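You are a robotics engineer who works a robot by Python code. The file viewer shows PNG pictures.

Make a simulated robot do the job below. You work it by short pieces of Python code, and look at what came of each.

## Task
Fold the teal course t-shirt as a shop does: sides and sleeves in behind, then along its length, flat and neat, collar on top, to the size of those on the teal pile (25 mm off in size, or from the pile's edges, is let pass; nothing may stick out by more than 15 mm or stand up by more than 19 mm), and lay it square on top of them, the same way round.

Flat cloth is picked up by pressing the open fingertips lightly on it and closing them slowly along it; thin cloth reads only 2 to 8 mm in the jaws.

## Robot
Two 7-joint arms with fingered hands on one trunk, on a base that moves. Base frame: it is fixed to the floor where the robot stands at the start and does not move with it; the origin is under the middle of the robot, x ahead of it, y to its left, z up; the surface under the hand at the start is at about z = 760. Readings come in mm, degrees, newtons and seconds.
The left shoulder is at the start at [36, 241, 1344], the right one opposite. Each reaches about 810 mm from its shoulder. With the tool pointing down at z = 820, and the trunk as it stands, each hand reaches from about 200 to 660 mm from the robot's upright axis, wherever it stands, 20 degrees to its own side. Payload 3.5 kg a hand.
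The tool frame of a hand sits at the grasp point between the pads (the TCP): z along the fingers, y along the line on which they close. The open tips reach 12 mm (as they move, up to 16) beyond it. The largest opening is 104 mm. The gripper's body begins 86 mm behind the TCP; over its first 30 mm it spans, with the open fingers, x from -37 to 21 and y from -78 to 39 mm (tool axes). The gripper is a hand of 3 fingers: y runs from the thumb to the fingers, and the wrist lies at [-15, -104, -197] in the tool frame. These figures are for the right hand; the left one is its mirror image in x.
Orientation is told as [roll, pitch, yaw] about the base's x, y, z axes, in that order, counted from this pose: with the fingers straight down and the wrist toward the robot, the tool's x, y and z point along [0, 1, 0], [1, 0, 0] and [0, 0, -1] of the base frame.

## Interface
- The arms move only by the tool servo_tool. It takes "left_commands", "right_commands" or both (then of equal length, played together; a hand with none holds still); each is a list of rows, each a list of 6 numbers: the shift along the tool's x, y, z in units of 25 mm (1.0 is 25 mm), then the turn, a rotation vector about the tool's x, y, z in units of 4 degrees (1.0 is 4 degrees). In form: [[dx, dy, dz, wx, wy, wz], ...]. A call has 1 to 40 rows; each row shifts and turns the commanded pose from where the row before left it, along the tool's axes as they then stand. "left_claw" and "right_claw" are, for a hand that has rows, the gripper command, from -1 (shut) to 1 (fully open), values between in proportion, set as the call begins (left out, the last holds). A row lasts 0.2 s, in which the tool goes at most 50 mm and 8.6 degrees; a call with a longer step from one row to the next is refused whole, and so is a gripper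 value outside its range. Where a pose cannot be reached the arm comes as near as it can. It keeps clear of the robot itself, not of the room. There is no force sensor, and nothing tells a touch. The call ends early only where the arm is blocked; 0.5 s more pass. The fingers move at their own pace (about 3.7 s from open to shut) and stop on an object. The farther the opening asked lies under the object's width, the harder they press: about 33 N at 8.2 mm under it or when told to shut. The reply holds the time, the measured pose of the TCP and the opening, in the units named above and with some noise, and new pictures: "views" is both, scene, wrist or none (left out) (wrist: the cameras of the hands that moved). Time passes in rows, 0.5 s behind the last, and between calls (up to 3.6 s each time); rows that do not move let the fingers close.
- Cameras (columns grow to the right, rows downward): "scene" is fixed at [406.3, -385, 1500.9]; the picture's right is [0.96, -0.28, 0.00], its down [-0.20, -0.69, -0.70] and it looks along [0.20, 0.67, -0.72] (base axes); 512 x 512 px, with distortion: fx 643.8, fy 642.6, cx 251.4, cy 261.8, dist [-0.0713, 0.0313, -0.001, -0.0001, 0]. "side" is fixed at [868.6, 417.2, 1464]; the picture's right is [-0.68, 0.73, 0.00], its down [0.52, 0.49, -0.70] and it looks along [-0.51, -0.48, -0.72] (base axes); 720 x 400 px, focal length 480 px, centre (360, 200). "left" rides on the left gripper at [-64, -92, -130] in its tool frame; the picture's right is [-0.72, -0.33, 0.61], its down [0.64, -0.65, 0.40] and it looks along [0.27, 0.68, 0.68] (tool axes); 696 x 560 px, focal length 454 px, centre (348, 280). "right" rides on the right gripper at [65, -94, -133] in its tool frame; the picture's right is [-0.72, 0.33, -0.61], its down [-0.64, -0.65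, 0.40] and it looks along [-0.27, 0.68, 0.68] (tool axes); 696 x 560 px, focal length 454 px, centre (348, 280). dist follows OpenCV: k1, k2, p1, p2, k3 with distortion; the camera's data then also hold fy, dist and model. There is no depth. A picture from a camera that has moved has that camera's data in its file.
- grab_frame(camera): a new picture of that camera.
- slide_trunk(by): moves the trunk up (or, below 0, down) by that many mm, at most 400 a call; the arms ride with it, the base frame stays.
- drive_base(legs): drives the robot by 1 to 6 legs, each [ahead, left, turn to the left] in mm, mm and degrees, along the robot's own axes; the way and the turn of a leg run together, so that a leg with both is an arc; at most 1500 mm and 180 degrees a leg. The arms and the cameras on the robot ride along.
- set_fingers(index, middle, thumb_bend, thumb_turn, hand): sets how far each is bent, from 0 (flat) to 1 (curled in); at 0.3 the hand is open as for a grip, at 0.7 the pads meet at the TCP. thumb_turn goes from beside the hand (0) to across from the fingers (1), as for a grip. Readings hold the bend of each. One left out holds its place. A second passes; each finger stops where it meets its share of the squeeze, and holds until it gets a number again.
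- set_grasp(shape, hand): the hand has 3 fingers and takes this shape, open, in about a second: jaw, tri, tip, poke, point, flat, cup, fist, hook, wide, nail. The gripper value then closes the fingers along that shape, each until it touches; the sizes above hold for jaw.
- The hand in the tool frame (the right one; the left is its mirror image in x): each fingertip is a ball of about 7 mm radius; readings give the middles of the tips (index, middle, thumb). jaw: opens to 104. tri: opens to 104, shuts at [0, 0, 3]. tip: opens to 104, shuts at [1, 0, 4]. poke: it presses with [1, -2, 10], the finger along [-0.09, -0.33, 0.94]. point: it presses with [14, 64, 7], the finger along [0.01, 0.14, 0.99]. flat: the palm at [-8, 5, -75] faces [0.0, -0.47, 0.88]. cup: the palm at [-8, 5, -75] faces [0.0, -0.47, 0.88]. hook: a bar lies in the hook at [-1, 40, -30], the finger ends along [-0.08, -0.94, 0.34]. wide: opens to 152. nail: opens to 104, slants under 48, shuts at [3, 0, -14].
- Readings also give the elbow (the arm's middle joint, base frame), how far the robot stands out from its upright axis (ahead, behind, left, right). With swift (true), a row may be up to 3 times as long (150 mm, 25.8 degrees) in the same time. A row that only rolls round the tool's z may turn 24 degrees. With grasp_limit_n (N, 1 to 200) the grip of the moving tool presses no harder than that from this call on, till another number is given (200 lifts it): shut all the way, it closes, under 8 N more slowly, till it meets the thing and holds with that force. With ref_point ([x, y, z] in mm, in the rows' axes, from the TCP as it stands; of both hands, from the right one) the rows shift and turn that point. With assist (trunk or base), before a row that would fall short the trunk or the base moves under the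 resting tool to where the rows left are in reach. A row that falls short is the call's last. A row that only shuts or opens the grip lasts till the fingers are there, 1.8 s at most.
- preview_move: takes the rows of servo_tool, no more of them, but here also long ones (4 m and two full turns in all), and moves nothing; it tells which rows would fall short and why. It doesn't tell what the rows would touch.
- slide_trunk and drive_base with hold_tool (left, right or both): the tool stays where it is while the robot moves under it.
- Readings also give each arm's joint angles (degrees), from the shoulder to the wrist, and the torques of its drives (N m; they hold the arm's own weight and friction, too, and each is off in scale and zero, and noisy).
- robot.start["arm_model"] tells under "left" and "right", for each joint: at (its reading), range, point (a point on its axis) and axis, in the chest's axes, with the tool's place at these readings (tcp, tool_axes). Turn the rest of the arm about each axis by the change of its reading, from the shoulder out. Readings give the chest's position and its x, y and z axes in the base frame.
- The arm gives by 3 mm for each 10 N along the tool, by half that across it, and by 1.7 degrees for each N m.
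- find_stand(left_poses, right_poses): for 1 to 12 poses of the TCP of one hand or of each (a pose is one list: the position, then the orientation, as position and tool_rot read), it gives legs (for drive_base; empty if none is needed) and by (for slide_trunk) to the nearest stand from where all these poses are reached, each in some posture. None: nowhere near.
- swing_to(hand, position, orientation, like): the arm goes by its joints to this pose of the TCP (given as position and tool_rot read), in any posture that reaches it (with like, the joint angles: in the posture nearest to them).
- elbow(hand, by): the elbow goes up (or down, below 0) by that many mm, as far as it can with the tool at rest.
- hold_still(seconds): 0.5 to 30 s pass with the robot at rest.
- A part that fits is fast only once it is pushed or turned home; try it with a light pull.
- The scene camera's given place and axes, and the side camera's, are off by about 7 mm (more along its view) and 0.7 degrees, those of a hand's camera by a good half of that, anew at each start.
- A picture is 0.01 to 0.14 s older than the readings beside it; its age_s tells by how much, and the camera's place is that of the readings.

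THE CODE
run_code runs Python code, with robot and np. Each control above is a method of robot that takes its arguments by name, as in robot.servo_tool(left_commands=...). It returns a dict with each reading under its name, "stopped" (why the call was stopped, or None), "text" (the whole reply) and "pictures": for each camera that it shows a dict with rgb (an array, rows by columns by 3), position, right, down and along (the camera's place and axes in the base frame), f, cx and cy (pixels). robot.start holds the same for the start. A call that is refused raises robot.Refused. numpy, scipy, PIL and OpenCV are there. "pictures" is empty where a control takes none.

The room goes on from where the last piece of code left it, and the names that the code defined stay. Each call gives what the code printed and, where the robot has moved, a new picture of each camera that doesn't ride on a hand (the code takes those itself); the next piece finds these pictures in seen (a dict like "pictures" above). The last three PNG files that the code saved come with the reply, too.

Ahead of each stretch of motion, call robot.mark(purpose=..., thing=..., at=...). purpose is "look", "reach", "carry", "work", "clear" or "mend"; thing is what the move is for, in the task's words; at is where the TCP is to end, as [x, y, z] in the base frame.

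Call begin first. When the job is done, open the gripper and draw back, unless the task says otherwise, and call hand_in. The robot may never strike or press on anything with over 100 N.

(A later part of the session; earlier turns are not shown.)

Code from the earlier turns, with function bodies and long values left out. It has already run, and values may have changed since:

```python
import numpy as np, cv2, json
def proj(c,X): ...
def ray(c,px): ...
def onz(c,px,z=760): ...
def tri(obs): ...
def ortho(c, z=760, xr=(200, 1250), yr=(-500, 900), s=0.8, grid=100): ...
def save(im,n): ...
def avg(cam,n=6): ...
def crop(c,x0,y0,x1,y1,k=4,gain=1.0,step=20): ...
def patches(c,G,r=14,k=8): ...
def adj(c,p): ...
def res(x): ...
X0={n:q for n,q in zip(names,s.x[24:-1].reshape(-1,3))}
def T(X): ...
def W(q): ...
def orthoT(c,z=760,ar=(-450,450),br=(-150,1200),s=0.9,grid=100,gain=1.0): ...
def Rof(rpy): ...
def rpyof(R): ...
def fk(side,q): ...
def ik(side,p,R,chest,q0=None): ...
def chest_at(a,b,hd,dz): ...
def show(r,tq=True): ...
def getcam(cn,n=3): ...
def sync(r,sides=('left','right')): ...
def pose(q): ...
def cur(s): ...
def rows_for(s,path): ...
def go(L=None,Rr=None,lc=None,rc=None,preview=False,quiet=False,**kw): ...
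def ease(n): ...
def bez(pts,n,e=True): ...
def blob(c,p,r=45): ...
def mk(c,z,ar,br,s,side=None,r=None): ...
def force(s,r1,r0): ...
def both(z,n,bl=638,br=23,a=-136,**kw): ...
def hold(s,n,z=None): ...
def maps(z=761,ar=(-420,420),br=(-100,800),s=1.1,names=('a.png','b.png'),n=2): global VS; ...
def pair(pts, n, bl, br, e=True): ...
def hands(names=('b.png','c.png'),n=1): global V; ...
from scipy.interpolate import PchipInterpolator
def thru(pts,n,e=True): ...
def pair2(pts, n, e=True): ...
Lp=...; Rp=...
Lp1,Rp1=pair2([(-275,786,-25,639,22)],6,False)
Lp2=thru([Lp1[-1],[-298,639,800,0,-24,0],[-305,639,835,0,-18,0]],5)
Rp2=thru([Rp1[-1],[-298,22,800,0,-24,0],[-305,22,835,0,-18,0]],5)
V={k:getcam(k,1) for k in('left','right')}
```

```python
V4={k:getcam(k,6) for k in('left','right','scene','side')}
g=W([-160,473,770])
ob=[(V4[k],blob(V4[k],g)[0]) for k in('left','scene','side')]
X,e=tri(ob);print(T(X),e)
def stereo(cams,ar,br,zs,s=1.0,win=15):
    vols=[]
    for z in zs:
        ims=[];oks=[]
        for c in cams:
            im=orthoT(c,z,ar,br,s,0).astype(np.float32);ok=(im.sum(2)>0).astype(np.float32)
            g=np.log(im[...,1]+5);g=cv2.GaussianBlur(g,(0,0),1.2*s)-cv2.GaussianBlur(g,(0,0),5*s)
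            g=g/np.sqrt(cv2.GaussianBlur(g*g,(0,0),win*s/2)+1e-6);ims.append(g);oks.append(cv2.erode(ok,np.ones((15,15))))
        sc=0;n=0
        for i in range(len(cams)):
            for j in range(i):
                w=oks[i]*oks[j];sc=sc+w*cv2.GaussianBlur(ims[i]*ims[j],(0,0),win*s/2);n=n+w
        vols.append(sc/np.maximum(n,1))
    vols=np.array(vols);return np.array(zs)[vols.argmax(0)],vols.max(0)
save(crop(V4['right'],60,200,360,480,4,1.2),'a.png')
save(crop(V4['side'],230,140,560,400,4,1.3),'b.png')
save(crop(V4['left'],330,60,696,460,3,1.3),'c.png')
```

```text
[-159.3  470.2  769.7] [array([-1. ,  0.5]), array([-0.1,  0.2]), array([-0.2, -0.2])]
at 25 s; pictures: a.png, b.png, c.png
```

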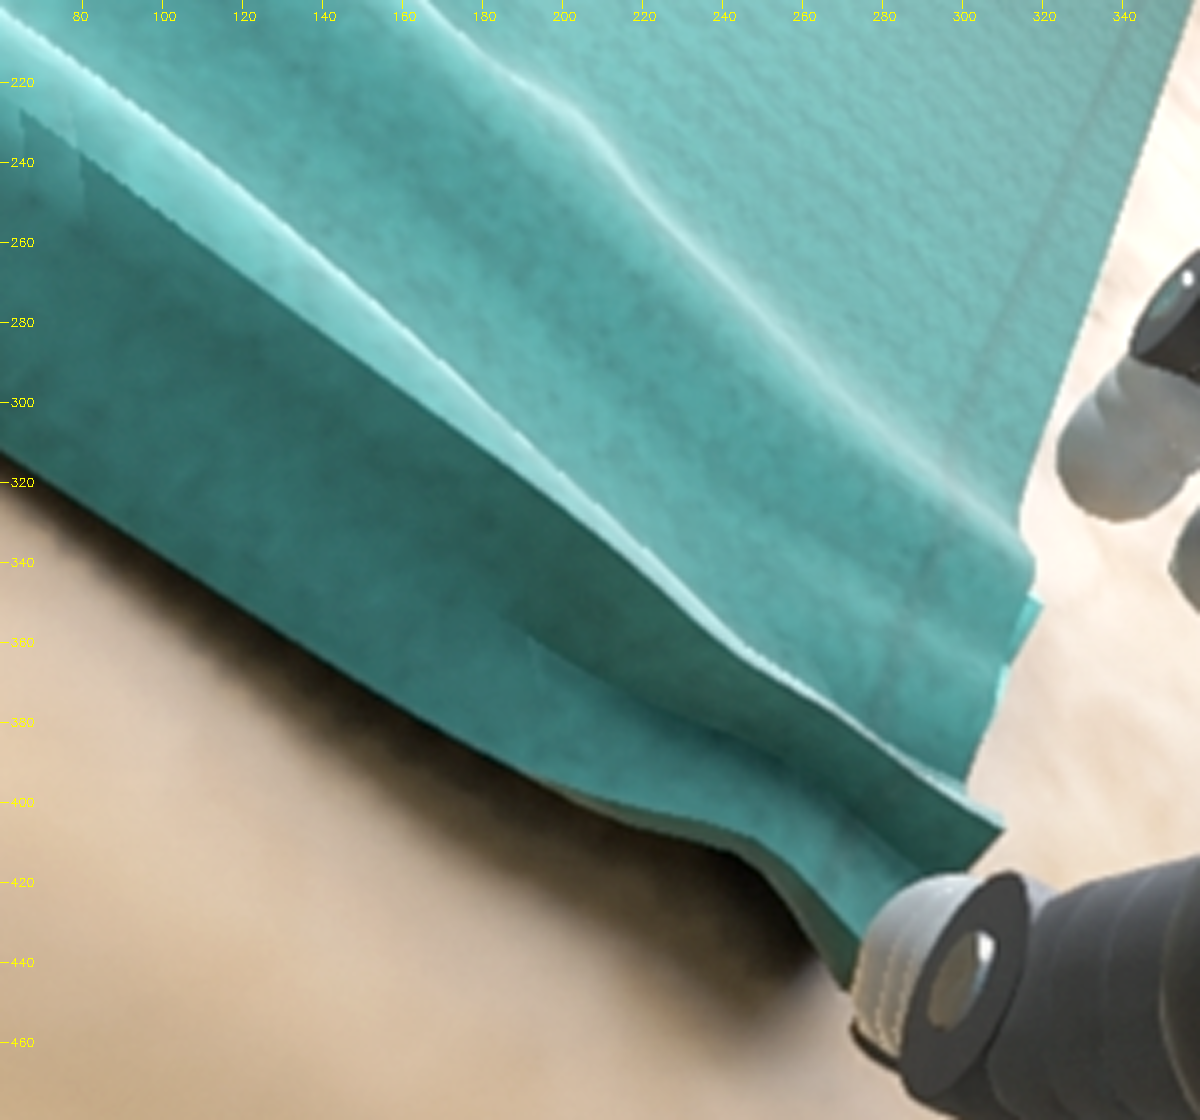

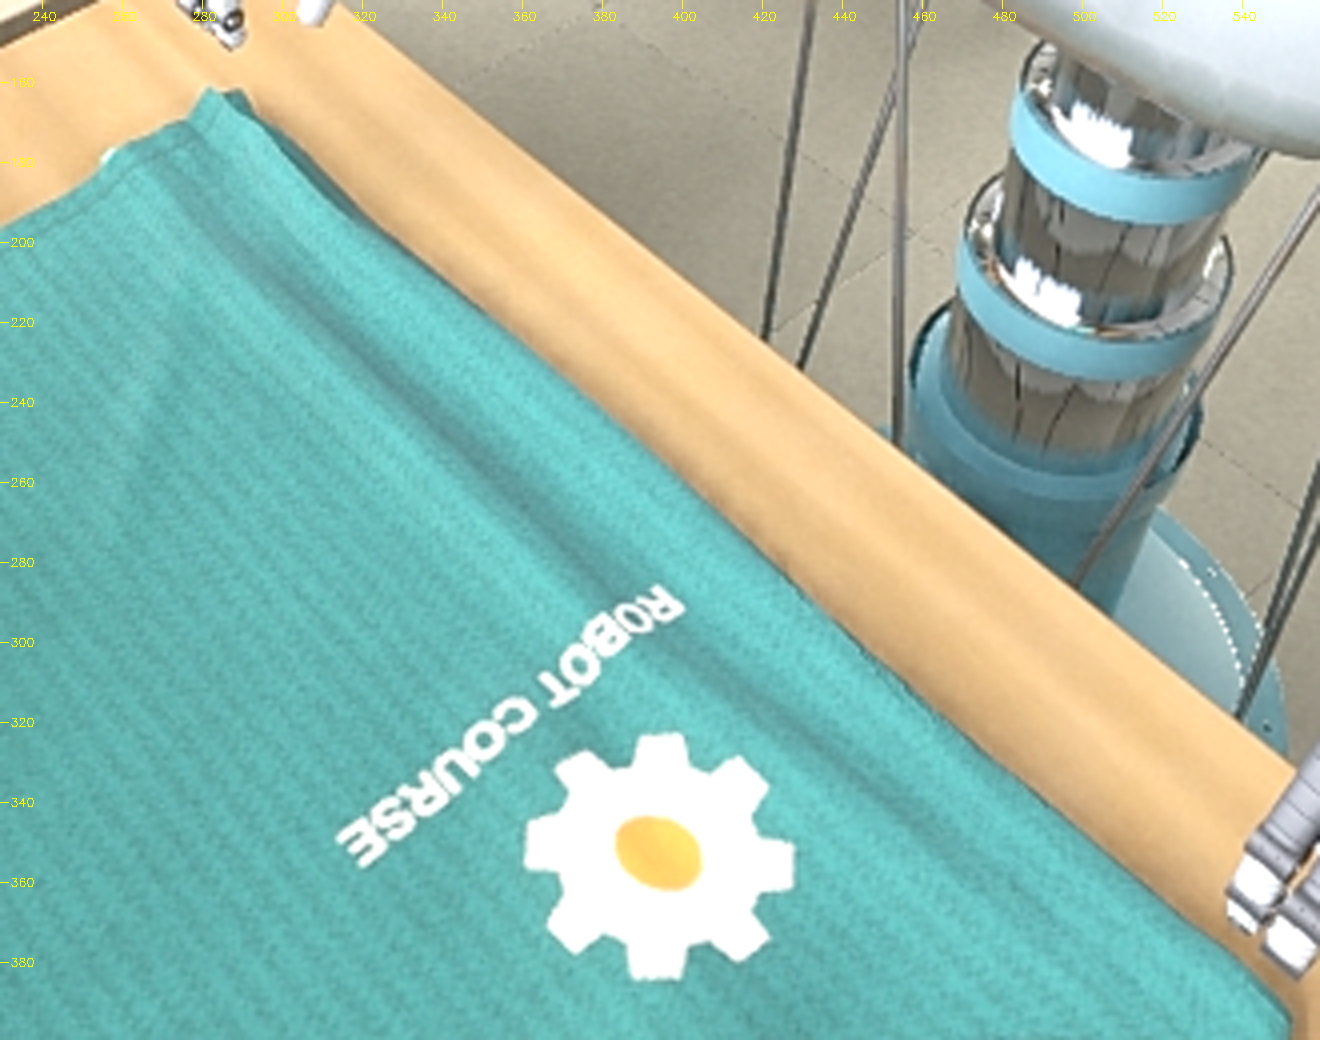

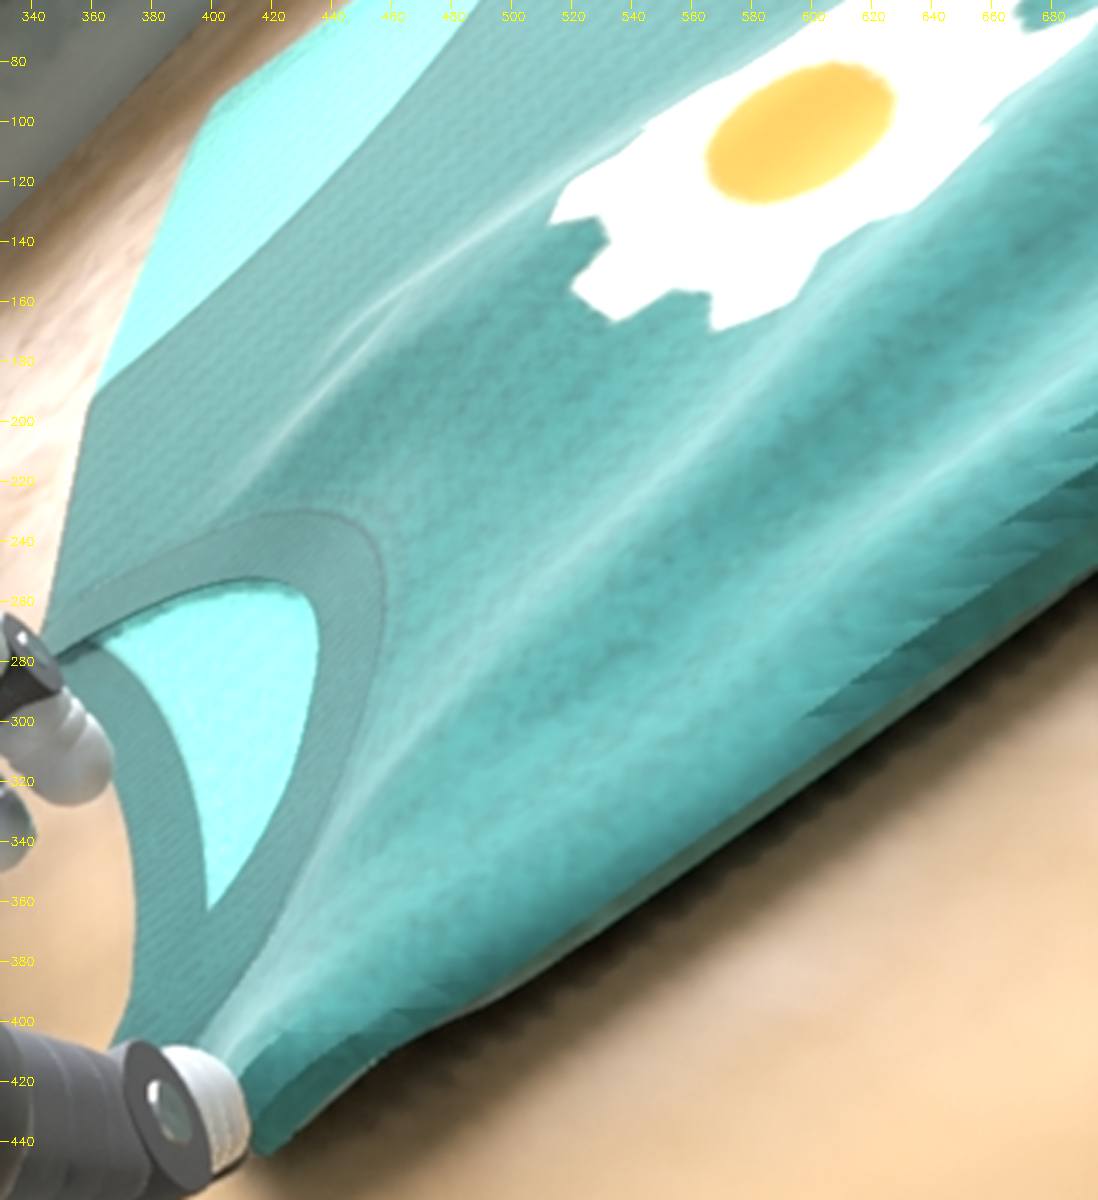

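```python
robot.mark(purpose='reach',thing='teal course t-shirt, far fold line',at=list(W([-20,632,771])))
Lp,Rp=pair([(-200,870,-10),(-20,850,0),(-20,785,0)],11,632,23)
go(Lp,Rp,preview=True)
r5=go(Lp,Rp,50,50)
V5={k:getcam(k,3) for k in('left','right','scene','side')}
X0_=X0;X0={}
save(mk(V5['left'],760,(-150,250),(450,800),2.5,'left',r5),'a.png')
save(mk(V5['right'],760,(-150,150),(-100,200),2.5,'right',r5),'b.png')
X0=X0_
```

```text
every row is in reach
left fingertips at the last pose, as now bent (base frame): [[768.0, 359.0, 780.0], [770.0, 376.0, 780.0], [714.0, 372.0, 781.0]]
right fingertips at the last pose, as now bent (base frame): [[703.0, -234.0, 780.0], [700.0, -251.0, 780.0], [646.0, -234.0, 781.0]]
t 27.1 stopped None base [107.2, 142.8, -6.9]
left T [-19.8 632.2 784.8] rot [0.1, 0.1, -6.3] gap 48.4 tips [[-6.2, 32.1, 3.9], [11.1, 31.7, 4.0], [-0.2, -33.0, 3.4]]
   q [36.5, 14.7, -13.0, 53.7, 17.7, -46.9, 2.5] tq [11.38, 2.14, 1.42, 5.41, -0.06, 0.65, 0.07]
right T [-19.6  23.3 783.2] rot [-0.2, 0.2, -6.1] gap 48.2 tips [[6.9, 31.6, 4.1], [-10.2, 32.1, 3.6], [0.1, -33.0, 3.2]]
   q [38.1, 15.7, -13.4, 50.4, 20.9, -45.3, -0.8] tq [9.16, 2.22, 2.08, 6.73, -0.03, 0.56, 0.11]
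left err [ 0.2  0.2 -0.2]
right err [ 0.4  0.3 -1.8]
at 27 s; pictures: scene, side, a.png, b.png
```

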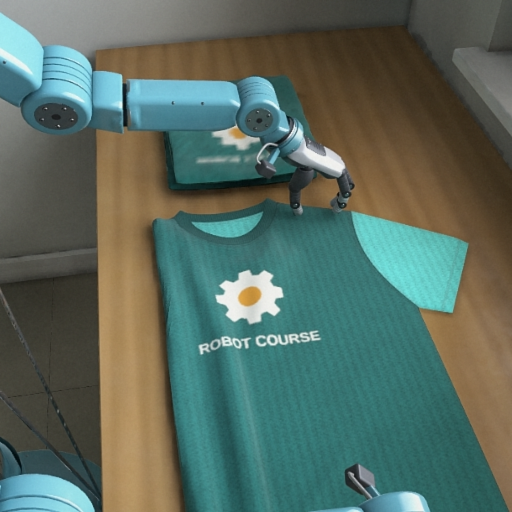

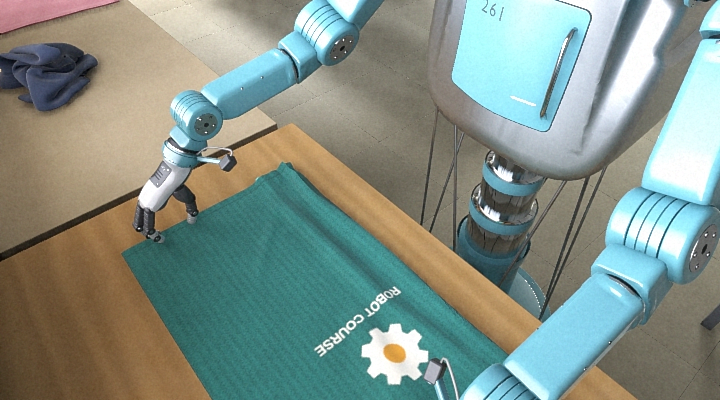

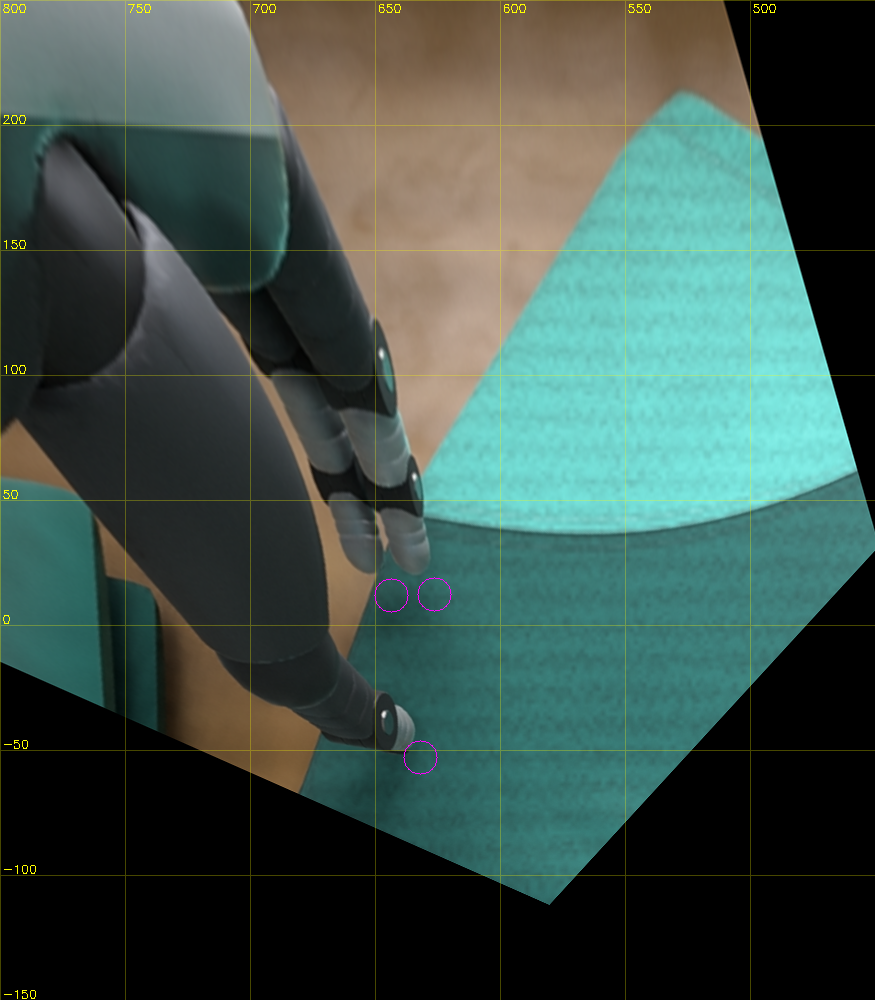

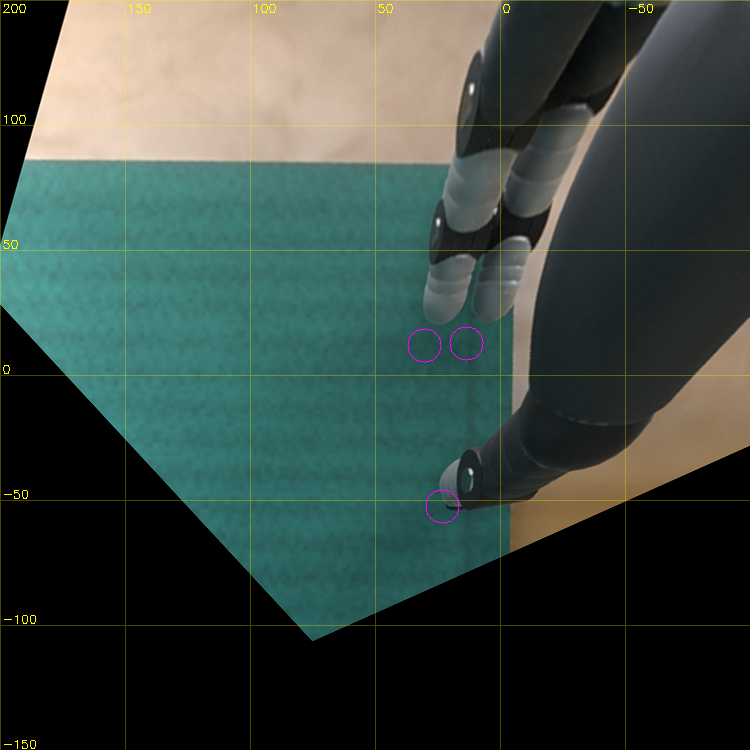

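```python
ra=both(770,3,631,22,-21)
rc_=go(hold('left',10),hold('right',10),0,0)
hands()
```

```text
t 28.2 stopped None base [107.1, 142.8, -6.9]
left T [-19.9 631.1 773.1] rot [0.1, -0.1, -6.4] gap 49.9 tips [[-6.2, 32.1, 3.9], [11.1, 31.7, 4.0], [0.0, -33.9, 3.4]]
   q [37.3, 13.9, -13.2, 49.7, 17.8, -43.7, 1.6] tq [8.32, 1.93, 0.46, 3.16, -0.01, 0.07, 0.03]
right T [-19.7  22.5 772.8] rot [-0.2, -0.1, -6.1] gap 48.8 tips [[6.9, 31.6, 4.1], [-10.2, 32.1, 3.6], [0.1, -33.0, 3.2]]
   q [38.9, 15.1, -13.5, 46.5, 21.4, -42.2, -2.1] tq [6.9, 2.15, 1.28, 3.12, -0.13, -0.01, 0.06]
left err [1.1 0.1 3.1]
right err [1.3 0.5 2.8]
t 30.8 stopped None base [107.1, 142.8, -6.9]
left T [-19.8 630.4 774. ] rot [0.0, -0.2, -6.4] gap 0.0 tips [[-6.6, 2.9, 3.8], [10.8, 0.8, 4.2], [-0.4, -15.2, 3.9]]
   q [37.3, 13.9, -13.2, 49.9, 17.9, -43.8, 1.7] tq [8.78, 2.0, 0.81, 2.17, -0.15, -0.01, -0.11]
right T [-20.5  22.7 772.9] rot [-0.2, -0.1, -6.1] gap 0.0 tips [[7.1, 1.1, 2.9], [-9.8, 2.2, 2.7], [-0.7, -13.6, 2.9]]
   q [38.8, 15.1, -13.5, 46.7, 21.3, -42.4, -2.0] tq [6.83, 2.71, 1.63, 3.71, -0.1, 0.12, 0.05]
left err [ 1.2 -0.6  4. ]
right err [0.5 0.7 2.9]
at 31 s; pictures: scene, side, b.png, c.png
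```

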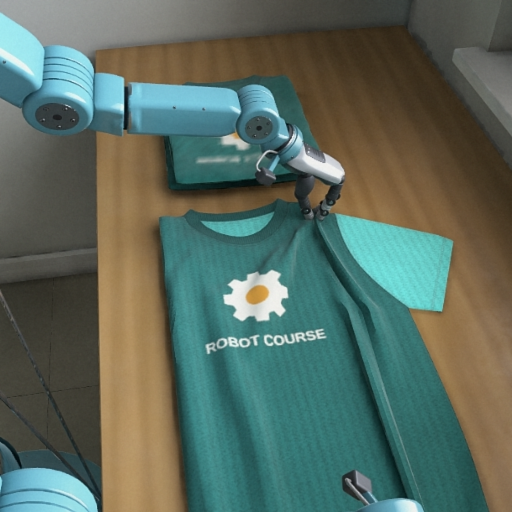

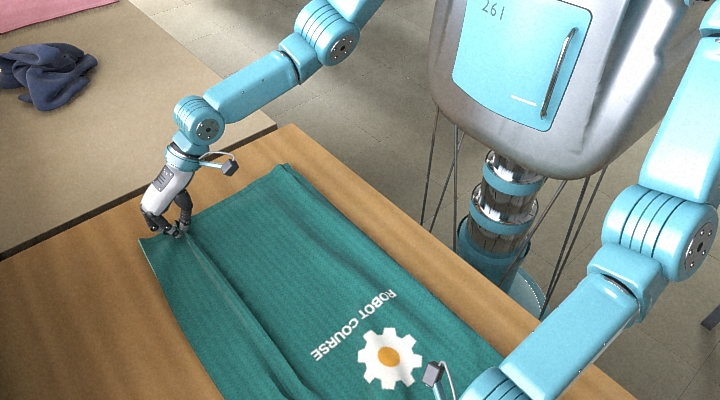

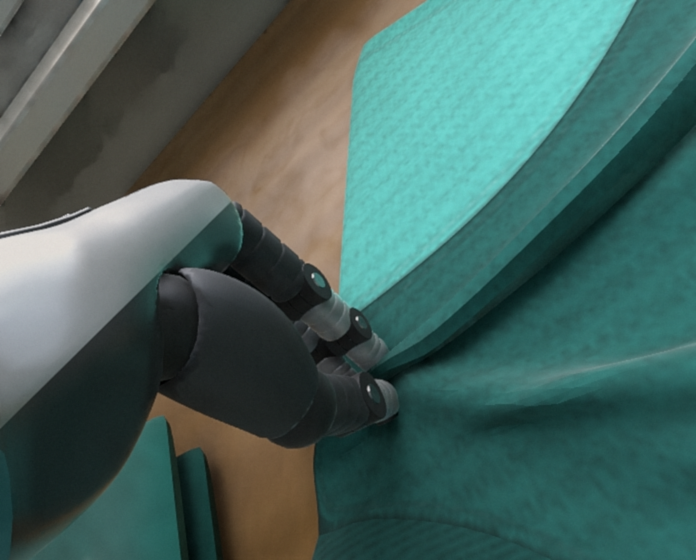

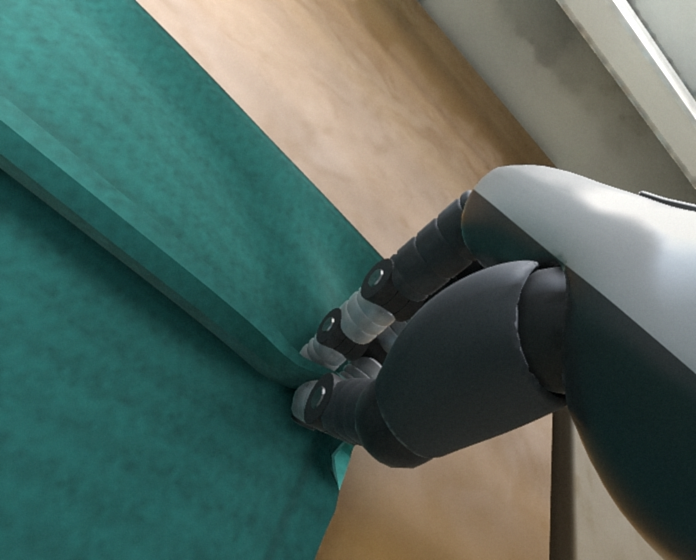

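```python
maps(763,(-400,300),(-80,780),1.3)
V={k:getcam(k,4) for k in('left','right')}
save(np.hstack([crop(V['right'],270,340,410,520,5,1.5),crop(V['left'],290,300,430,480,5,1.5)]),'c.png')
```

```text
at 31 s; pictures: a.png, b.png, c.png
```

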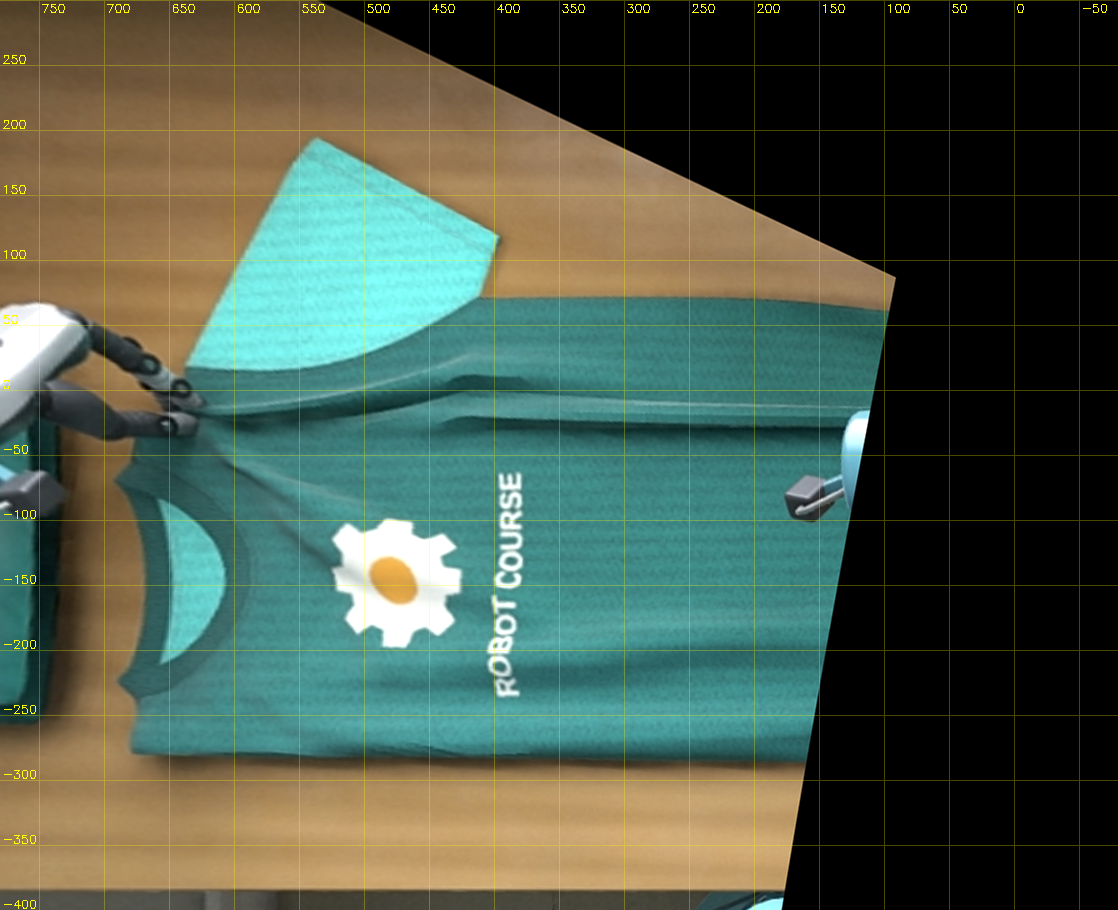

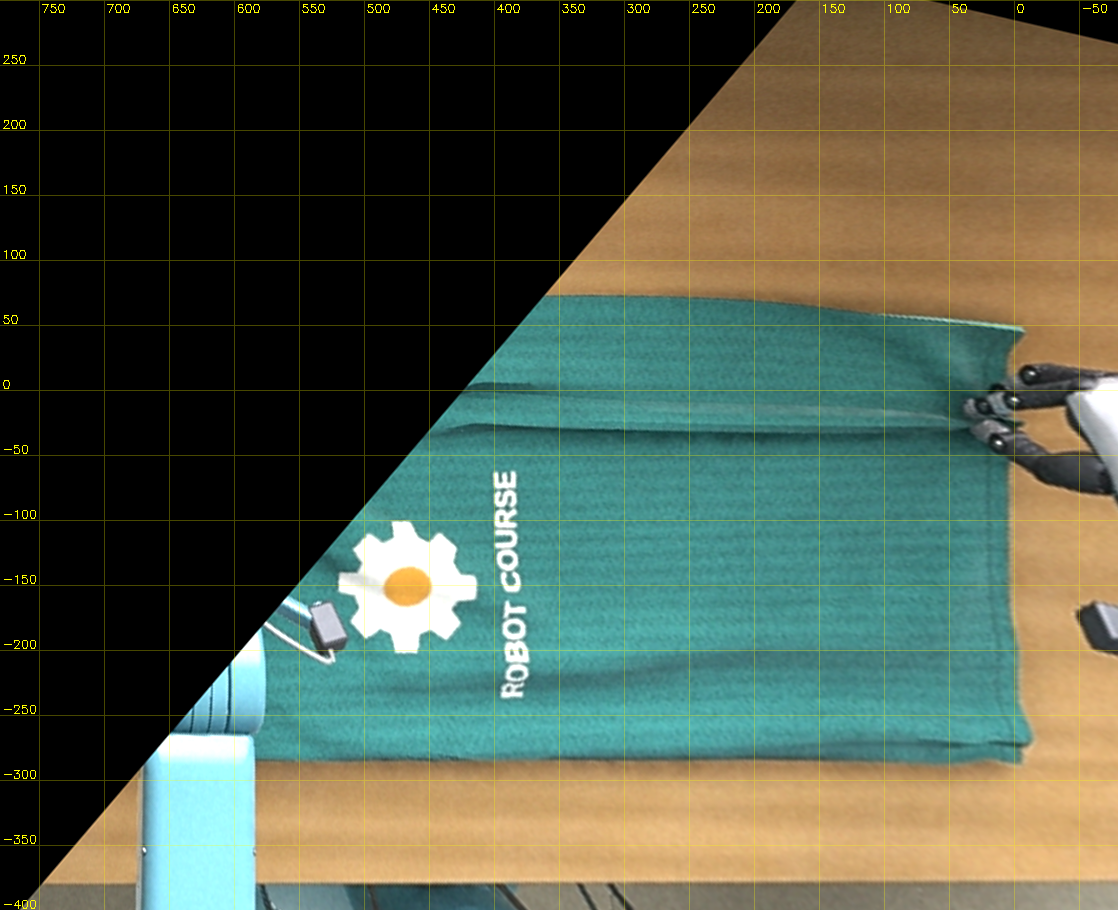

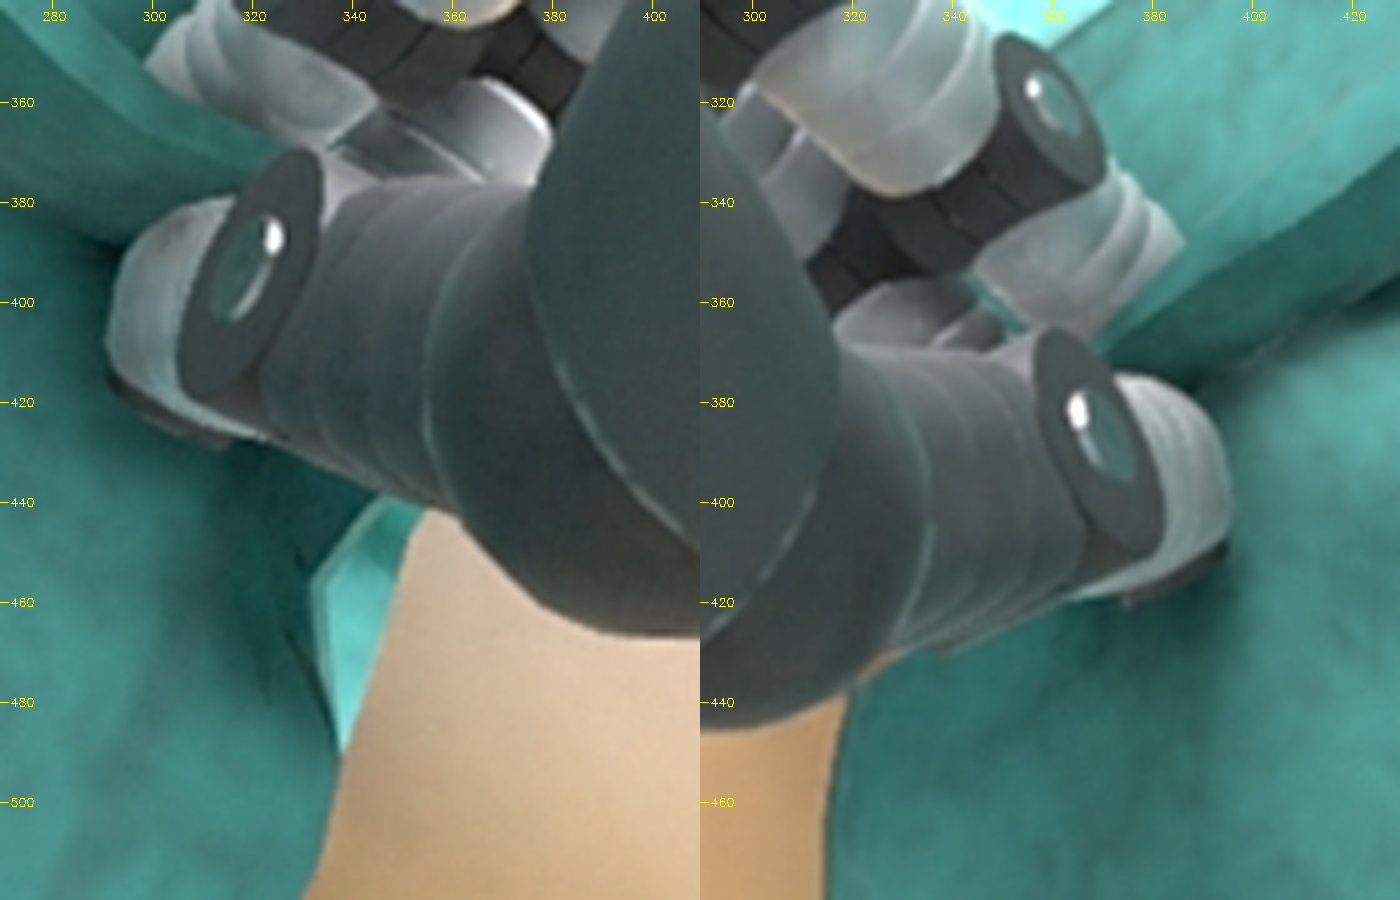

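```python
robot.mark(purpose='work',thing='teal course t-shirt: fold far side and sleeve in behind',at=list(W([-45,631,780])))
r=go(*pair([(-28,795,0),(-58,822,0)],5,632,21))
hands()
VS={k:getcam(k,3) for k in('scene','side')}
save(crop(VS['side'],110,150,330,330,5,1.3),'a.png')
```

```text
t 32.7 stopped None base [107.2, 142.8, -6.9]
left T [-58.1 632.3 820.9] rot [0.1, 0.0, -6.3] gap 0.0 tips [[-6.6, 2.1, 4.1], [11.2, 1.2, 5.1], [0.4, -13.2, 3.8]]
   q [26.8, 18.5, -11.0, 76.2, 16.7, -58.9, 7.2] tq [10.93, 3.63, 2.0, 5.36, -0.03, 0.5, 0.03]
right T [-58.4  21.6 820.5] rot [-0.2, 0.1, -6.1] gap 0.0 tips [[7.0, 0.2, 3.5], [-10.1, 1.0, 3.2], [-0.4, -11.5, 2.7]]
   q [27.8, 20.1, -11.2, 74.2, 19.7, -57.7, 4.9] tq [7.97, 4.06, 3.02, 6.35, -0.01, 0.39, 0.05]
left err [-0.1  0.3 -1.1]
right err [-0.4  0.6 -1.5]
at 34 s; pictures: scene, side, b.png, c.png, a.png
```

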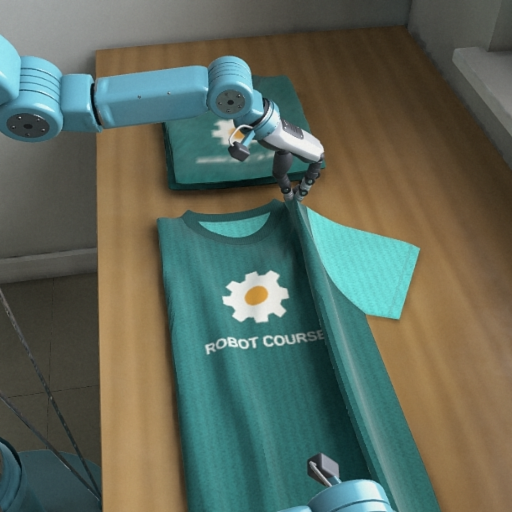

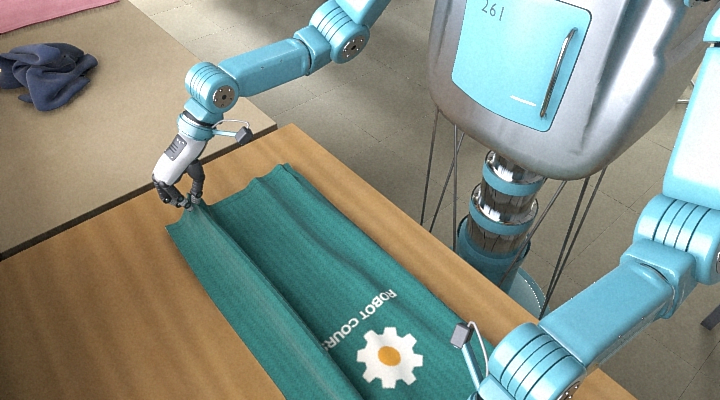

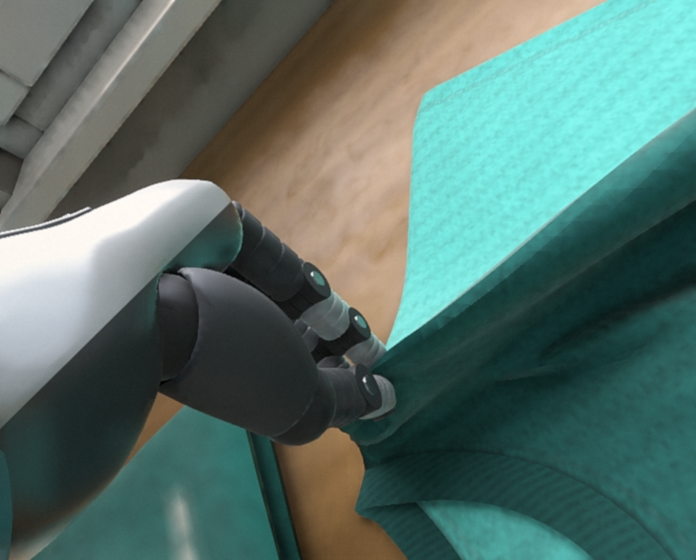

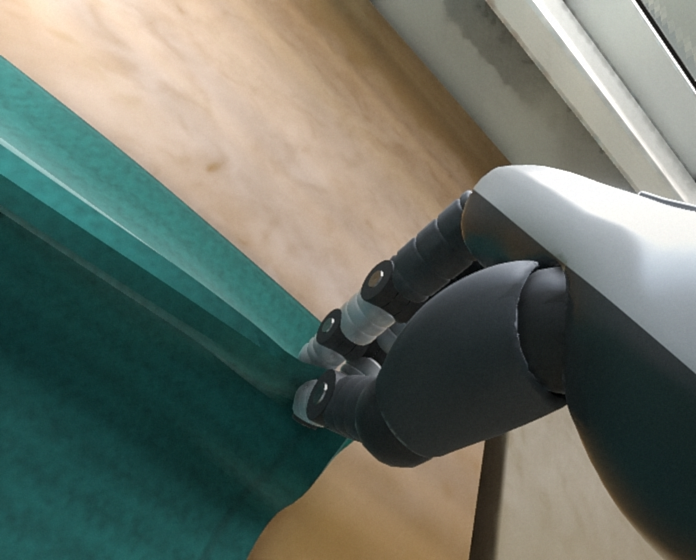

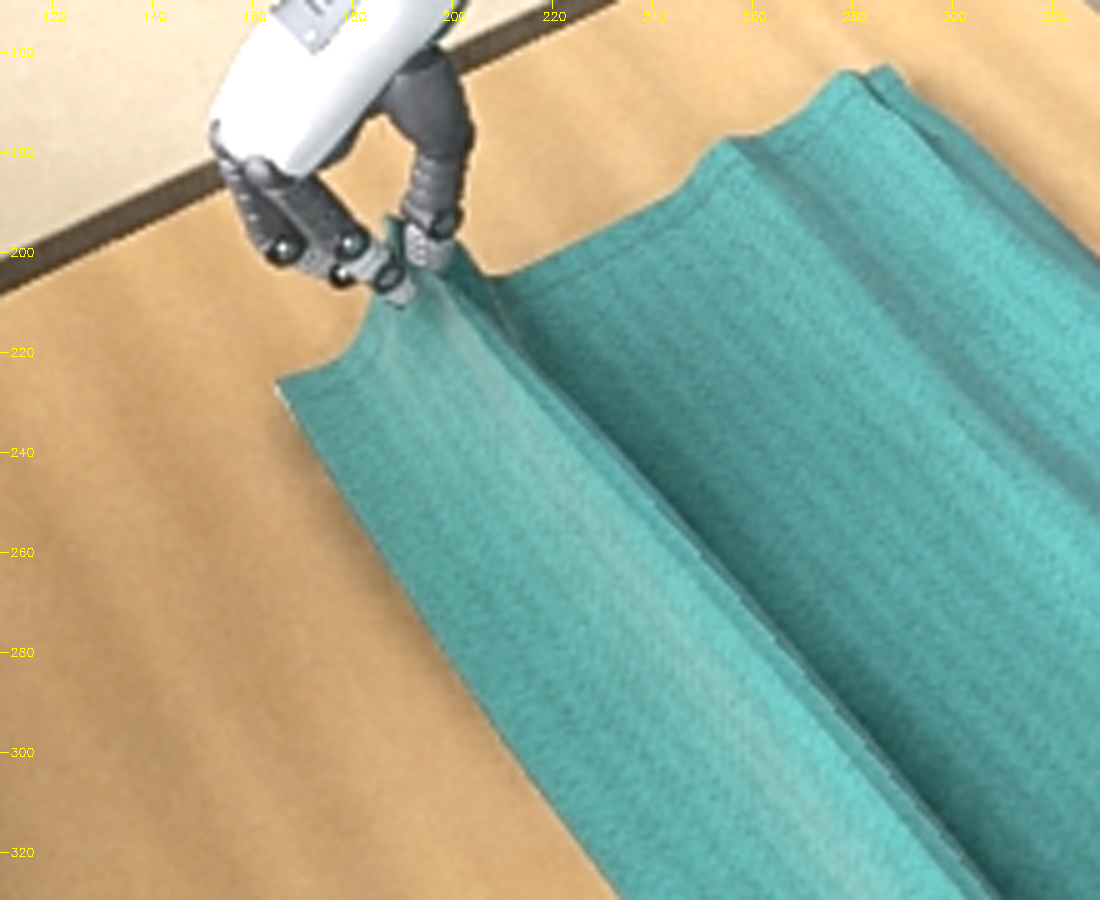

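```python
for pt in(0,8,15):
    print(pt);go(*pair([(-150,920,pt/2),(-290,1030,pt)],14,633,20),preview=True)
r=go(*pair([(-110,875,2),(-160,925,4)],7,633,20))
hands()
VS={k:getcam(k,3) for k in('scene','side')}
save(crop(VS['side'],160,80,500,400,3,1.3),'a.png')
```

```text
0
left hand would fall short: row 13, 14 (row 13: joint 4 at its end (1 is at the shoulder); short by 21.0 mm and 0.0 degrees; the last pose is in reach with the trunk moved by 100.0 mm; with assist the robot looks for a place from which the rows are in reach)
right hand would fall short: row 13, 14 (row 13: joint 4 at its end (1 is at the shoulder); short by 11.0 mm and 0.0 degrees; the last pose is in reach with the trunk moved by 50.0 mm; with assist the robot looks for a place from which the rows are in reach)
left fingertips at the last pose, as now bent (base frame): [[475.0, 393.0, 1026.0], [476.0, 410.0, 1025.0], [461.0, 400.0, 1027.0]]
right fingertips at the last pose, as now bent (base frame): [[408.0, -203.0, 1025.0], [406.0, -220.0, 1026.0], [394.0, -208.0, 1026.0]]
8
left hand would fall short: row 14 (row 14: joint 4 at its end (1 is at the shoulder); short by 10.0 mm and 0.0 degrees; the last pose is in reach with the trunk moved by 50.0 mm; with assist the robot looks for a place from which the rows are in reach)
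left fingertips at the last pose, as now bent (base frame): [[475.0, 393.0, 1026.0], [475.0, 410.0, 1025.0], [461.0, 400.0, 1029.0]]
right fingertips at the last pose, as now bent (base frame): [[407.0, -203.0, 1025.0], [405.0, -220.0, 1026.0], [393.0, -208.0, 1028.0]]
15
every row is in reach
left fingertips at the last pose, as now bent (base frame): [[474.0, 393.0, 1025.0], [476.0, 410.0, 1024.0], [461.0, 400.0, 1030.0]]
right fingertips at the last pose, as now bent (base frame): [[406.0, -203.0, 1025.0], [405.0, -220.0, 1026.0], [393.0, -208.0, 1029.0]]
t 39.8 stopped None base [107.2, 142.8, -6.9]
left T [-160.2  632.8  924.4] rot [-0.2, 4.2, -6.2] gap 0.0 tips [[-6.6, 2.1, 4.1], [10.5, 1.8, 5.7], [-0.1, -12.8, 2.8]]
   q [15.3, 26.1, -4.6, 113.9, 22.0, -88.0, 14.7] tq [8.19, 4.65, 2.67, 3.96, -0.18, 0.43, -0.05]
right T [-159.7   20.5  924.3] rot [-0.2, 4.2, -6.3] gap 0.0 tips [[7.0, 0.2, 3.5], [-10.1, 1.0, 3.2], [-0.4, -11.5, 2.7]]
   q [15.6, 28.1, -3.8, 112.2, 24.4, -86.6, 12.9] tq [6.26, 5.36, 3.56, 5.07, -0.38, 0.34, 0.0]
left err [-0.2 -0.2 -0.6]
right err [ 0.3  0.5 -0.7]
at 41 s; pictures: scene, side, b.png, c.png, a.png
```

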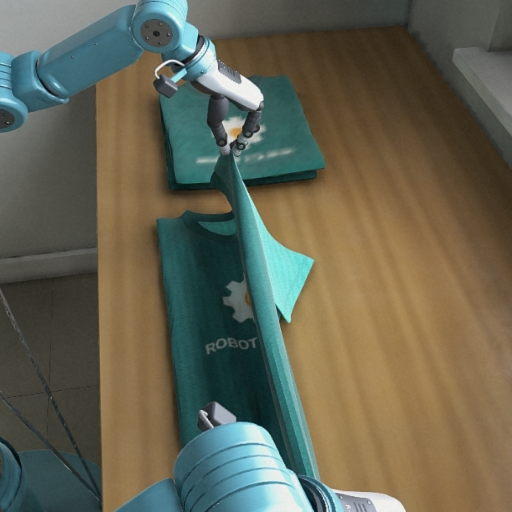

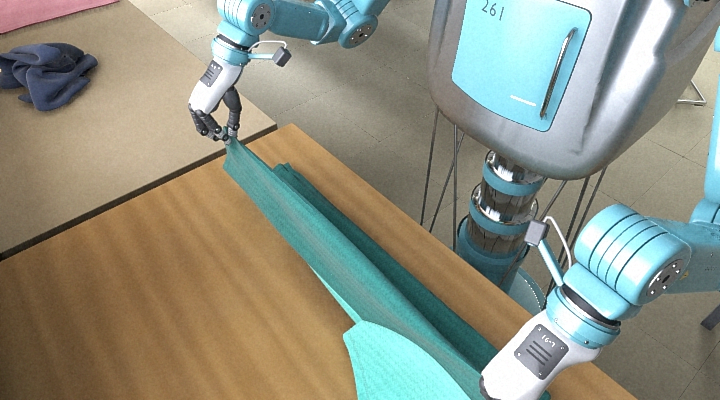

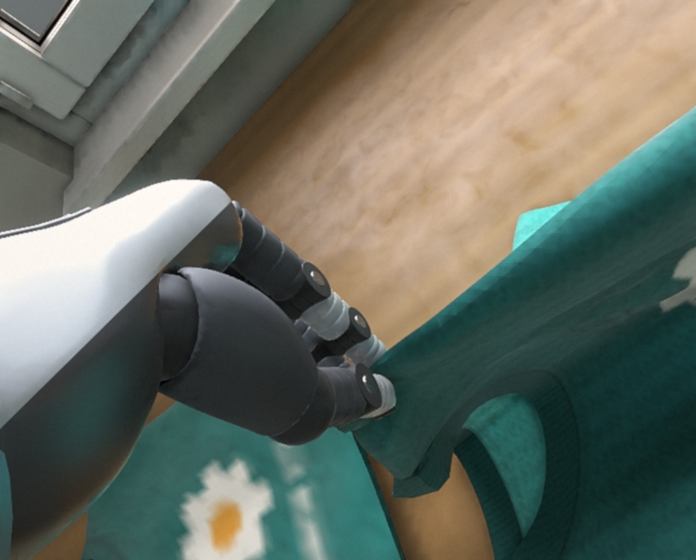

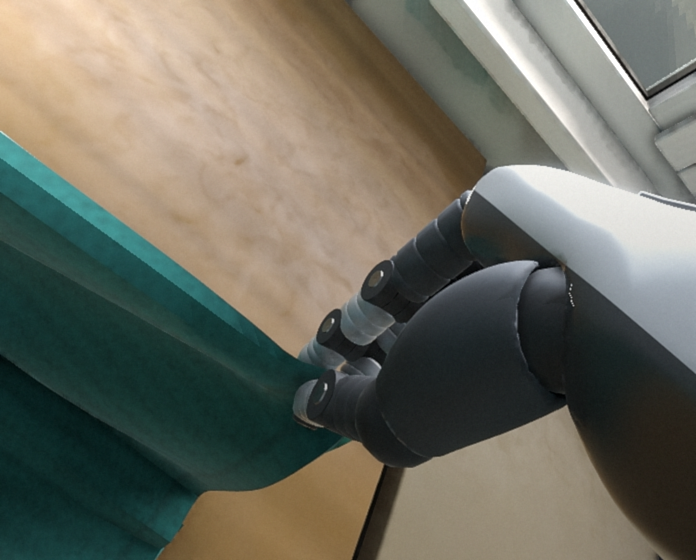

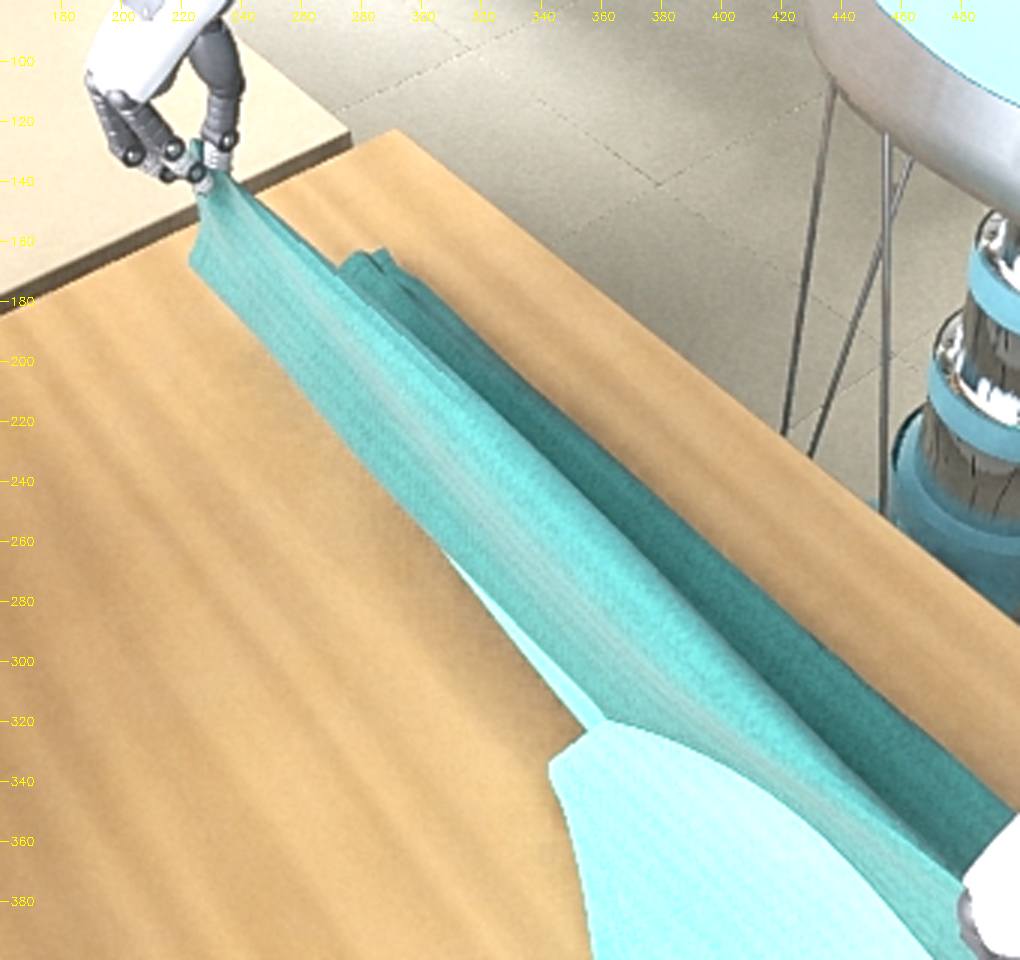

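```python
r=go(*pair([(-215,975,9),(-280,1028,15)],8,634,19))
hands()
VS={k:getcam(k,3) for k in('scene','side')}
save(crop(VS['side'],200,40,600,400,3,1.0),'a.png')
```

```text
t 46.8 stopped None base [107.2, 142.8, -6.9]
left T [-279.3  633.5 1027.5] rot [0.1, 14.9, -6.4] gap 0.0 tips [[-6.6, 2.1, 4.1], [10.5, 1.8, 5.7], [0.2, -12.1, 2.9]]
   q [17.8, 44.0, -1.5, 138.6, 48.6, -115.0, 36.2] tq [6.88, 5.87, 3.51, 1.92, -0.24, 0.27, -0.08]
right T [-279.6   19.3 1027.2] rot [0.1, 15.1, -6.2] gap 0.0 tips [[7.0, 0.2, 3.5], [-10.1, 1.0, 3.2], [-0.4, -11.5, 2.7]]
   q [15.8, 47.6, 0.9, 136.6, 51.7, -111.1, 34.3] tq [4.8, 7.01, 4.44, 2.11, -0.29, 0.22, -0.06]
left err [ 0.7 -0.5 -0.5]
right err [ 0.4  0.3 -0.8]
at 48 s; pictures: scene, side, b.png, c.png, a.png
```

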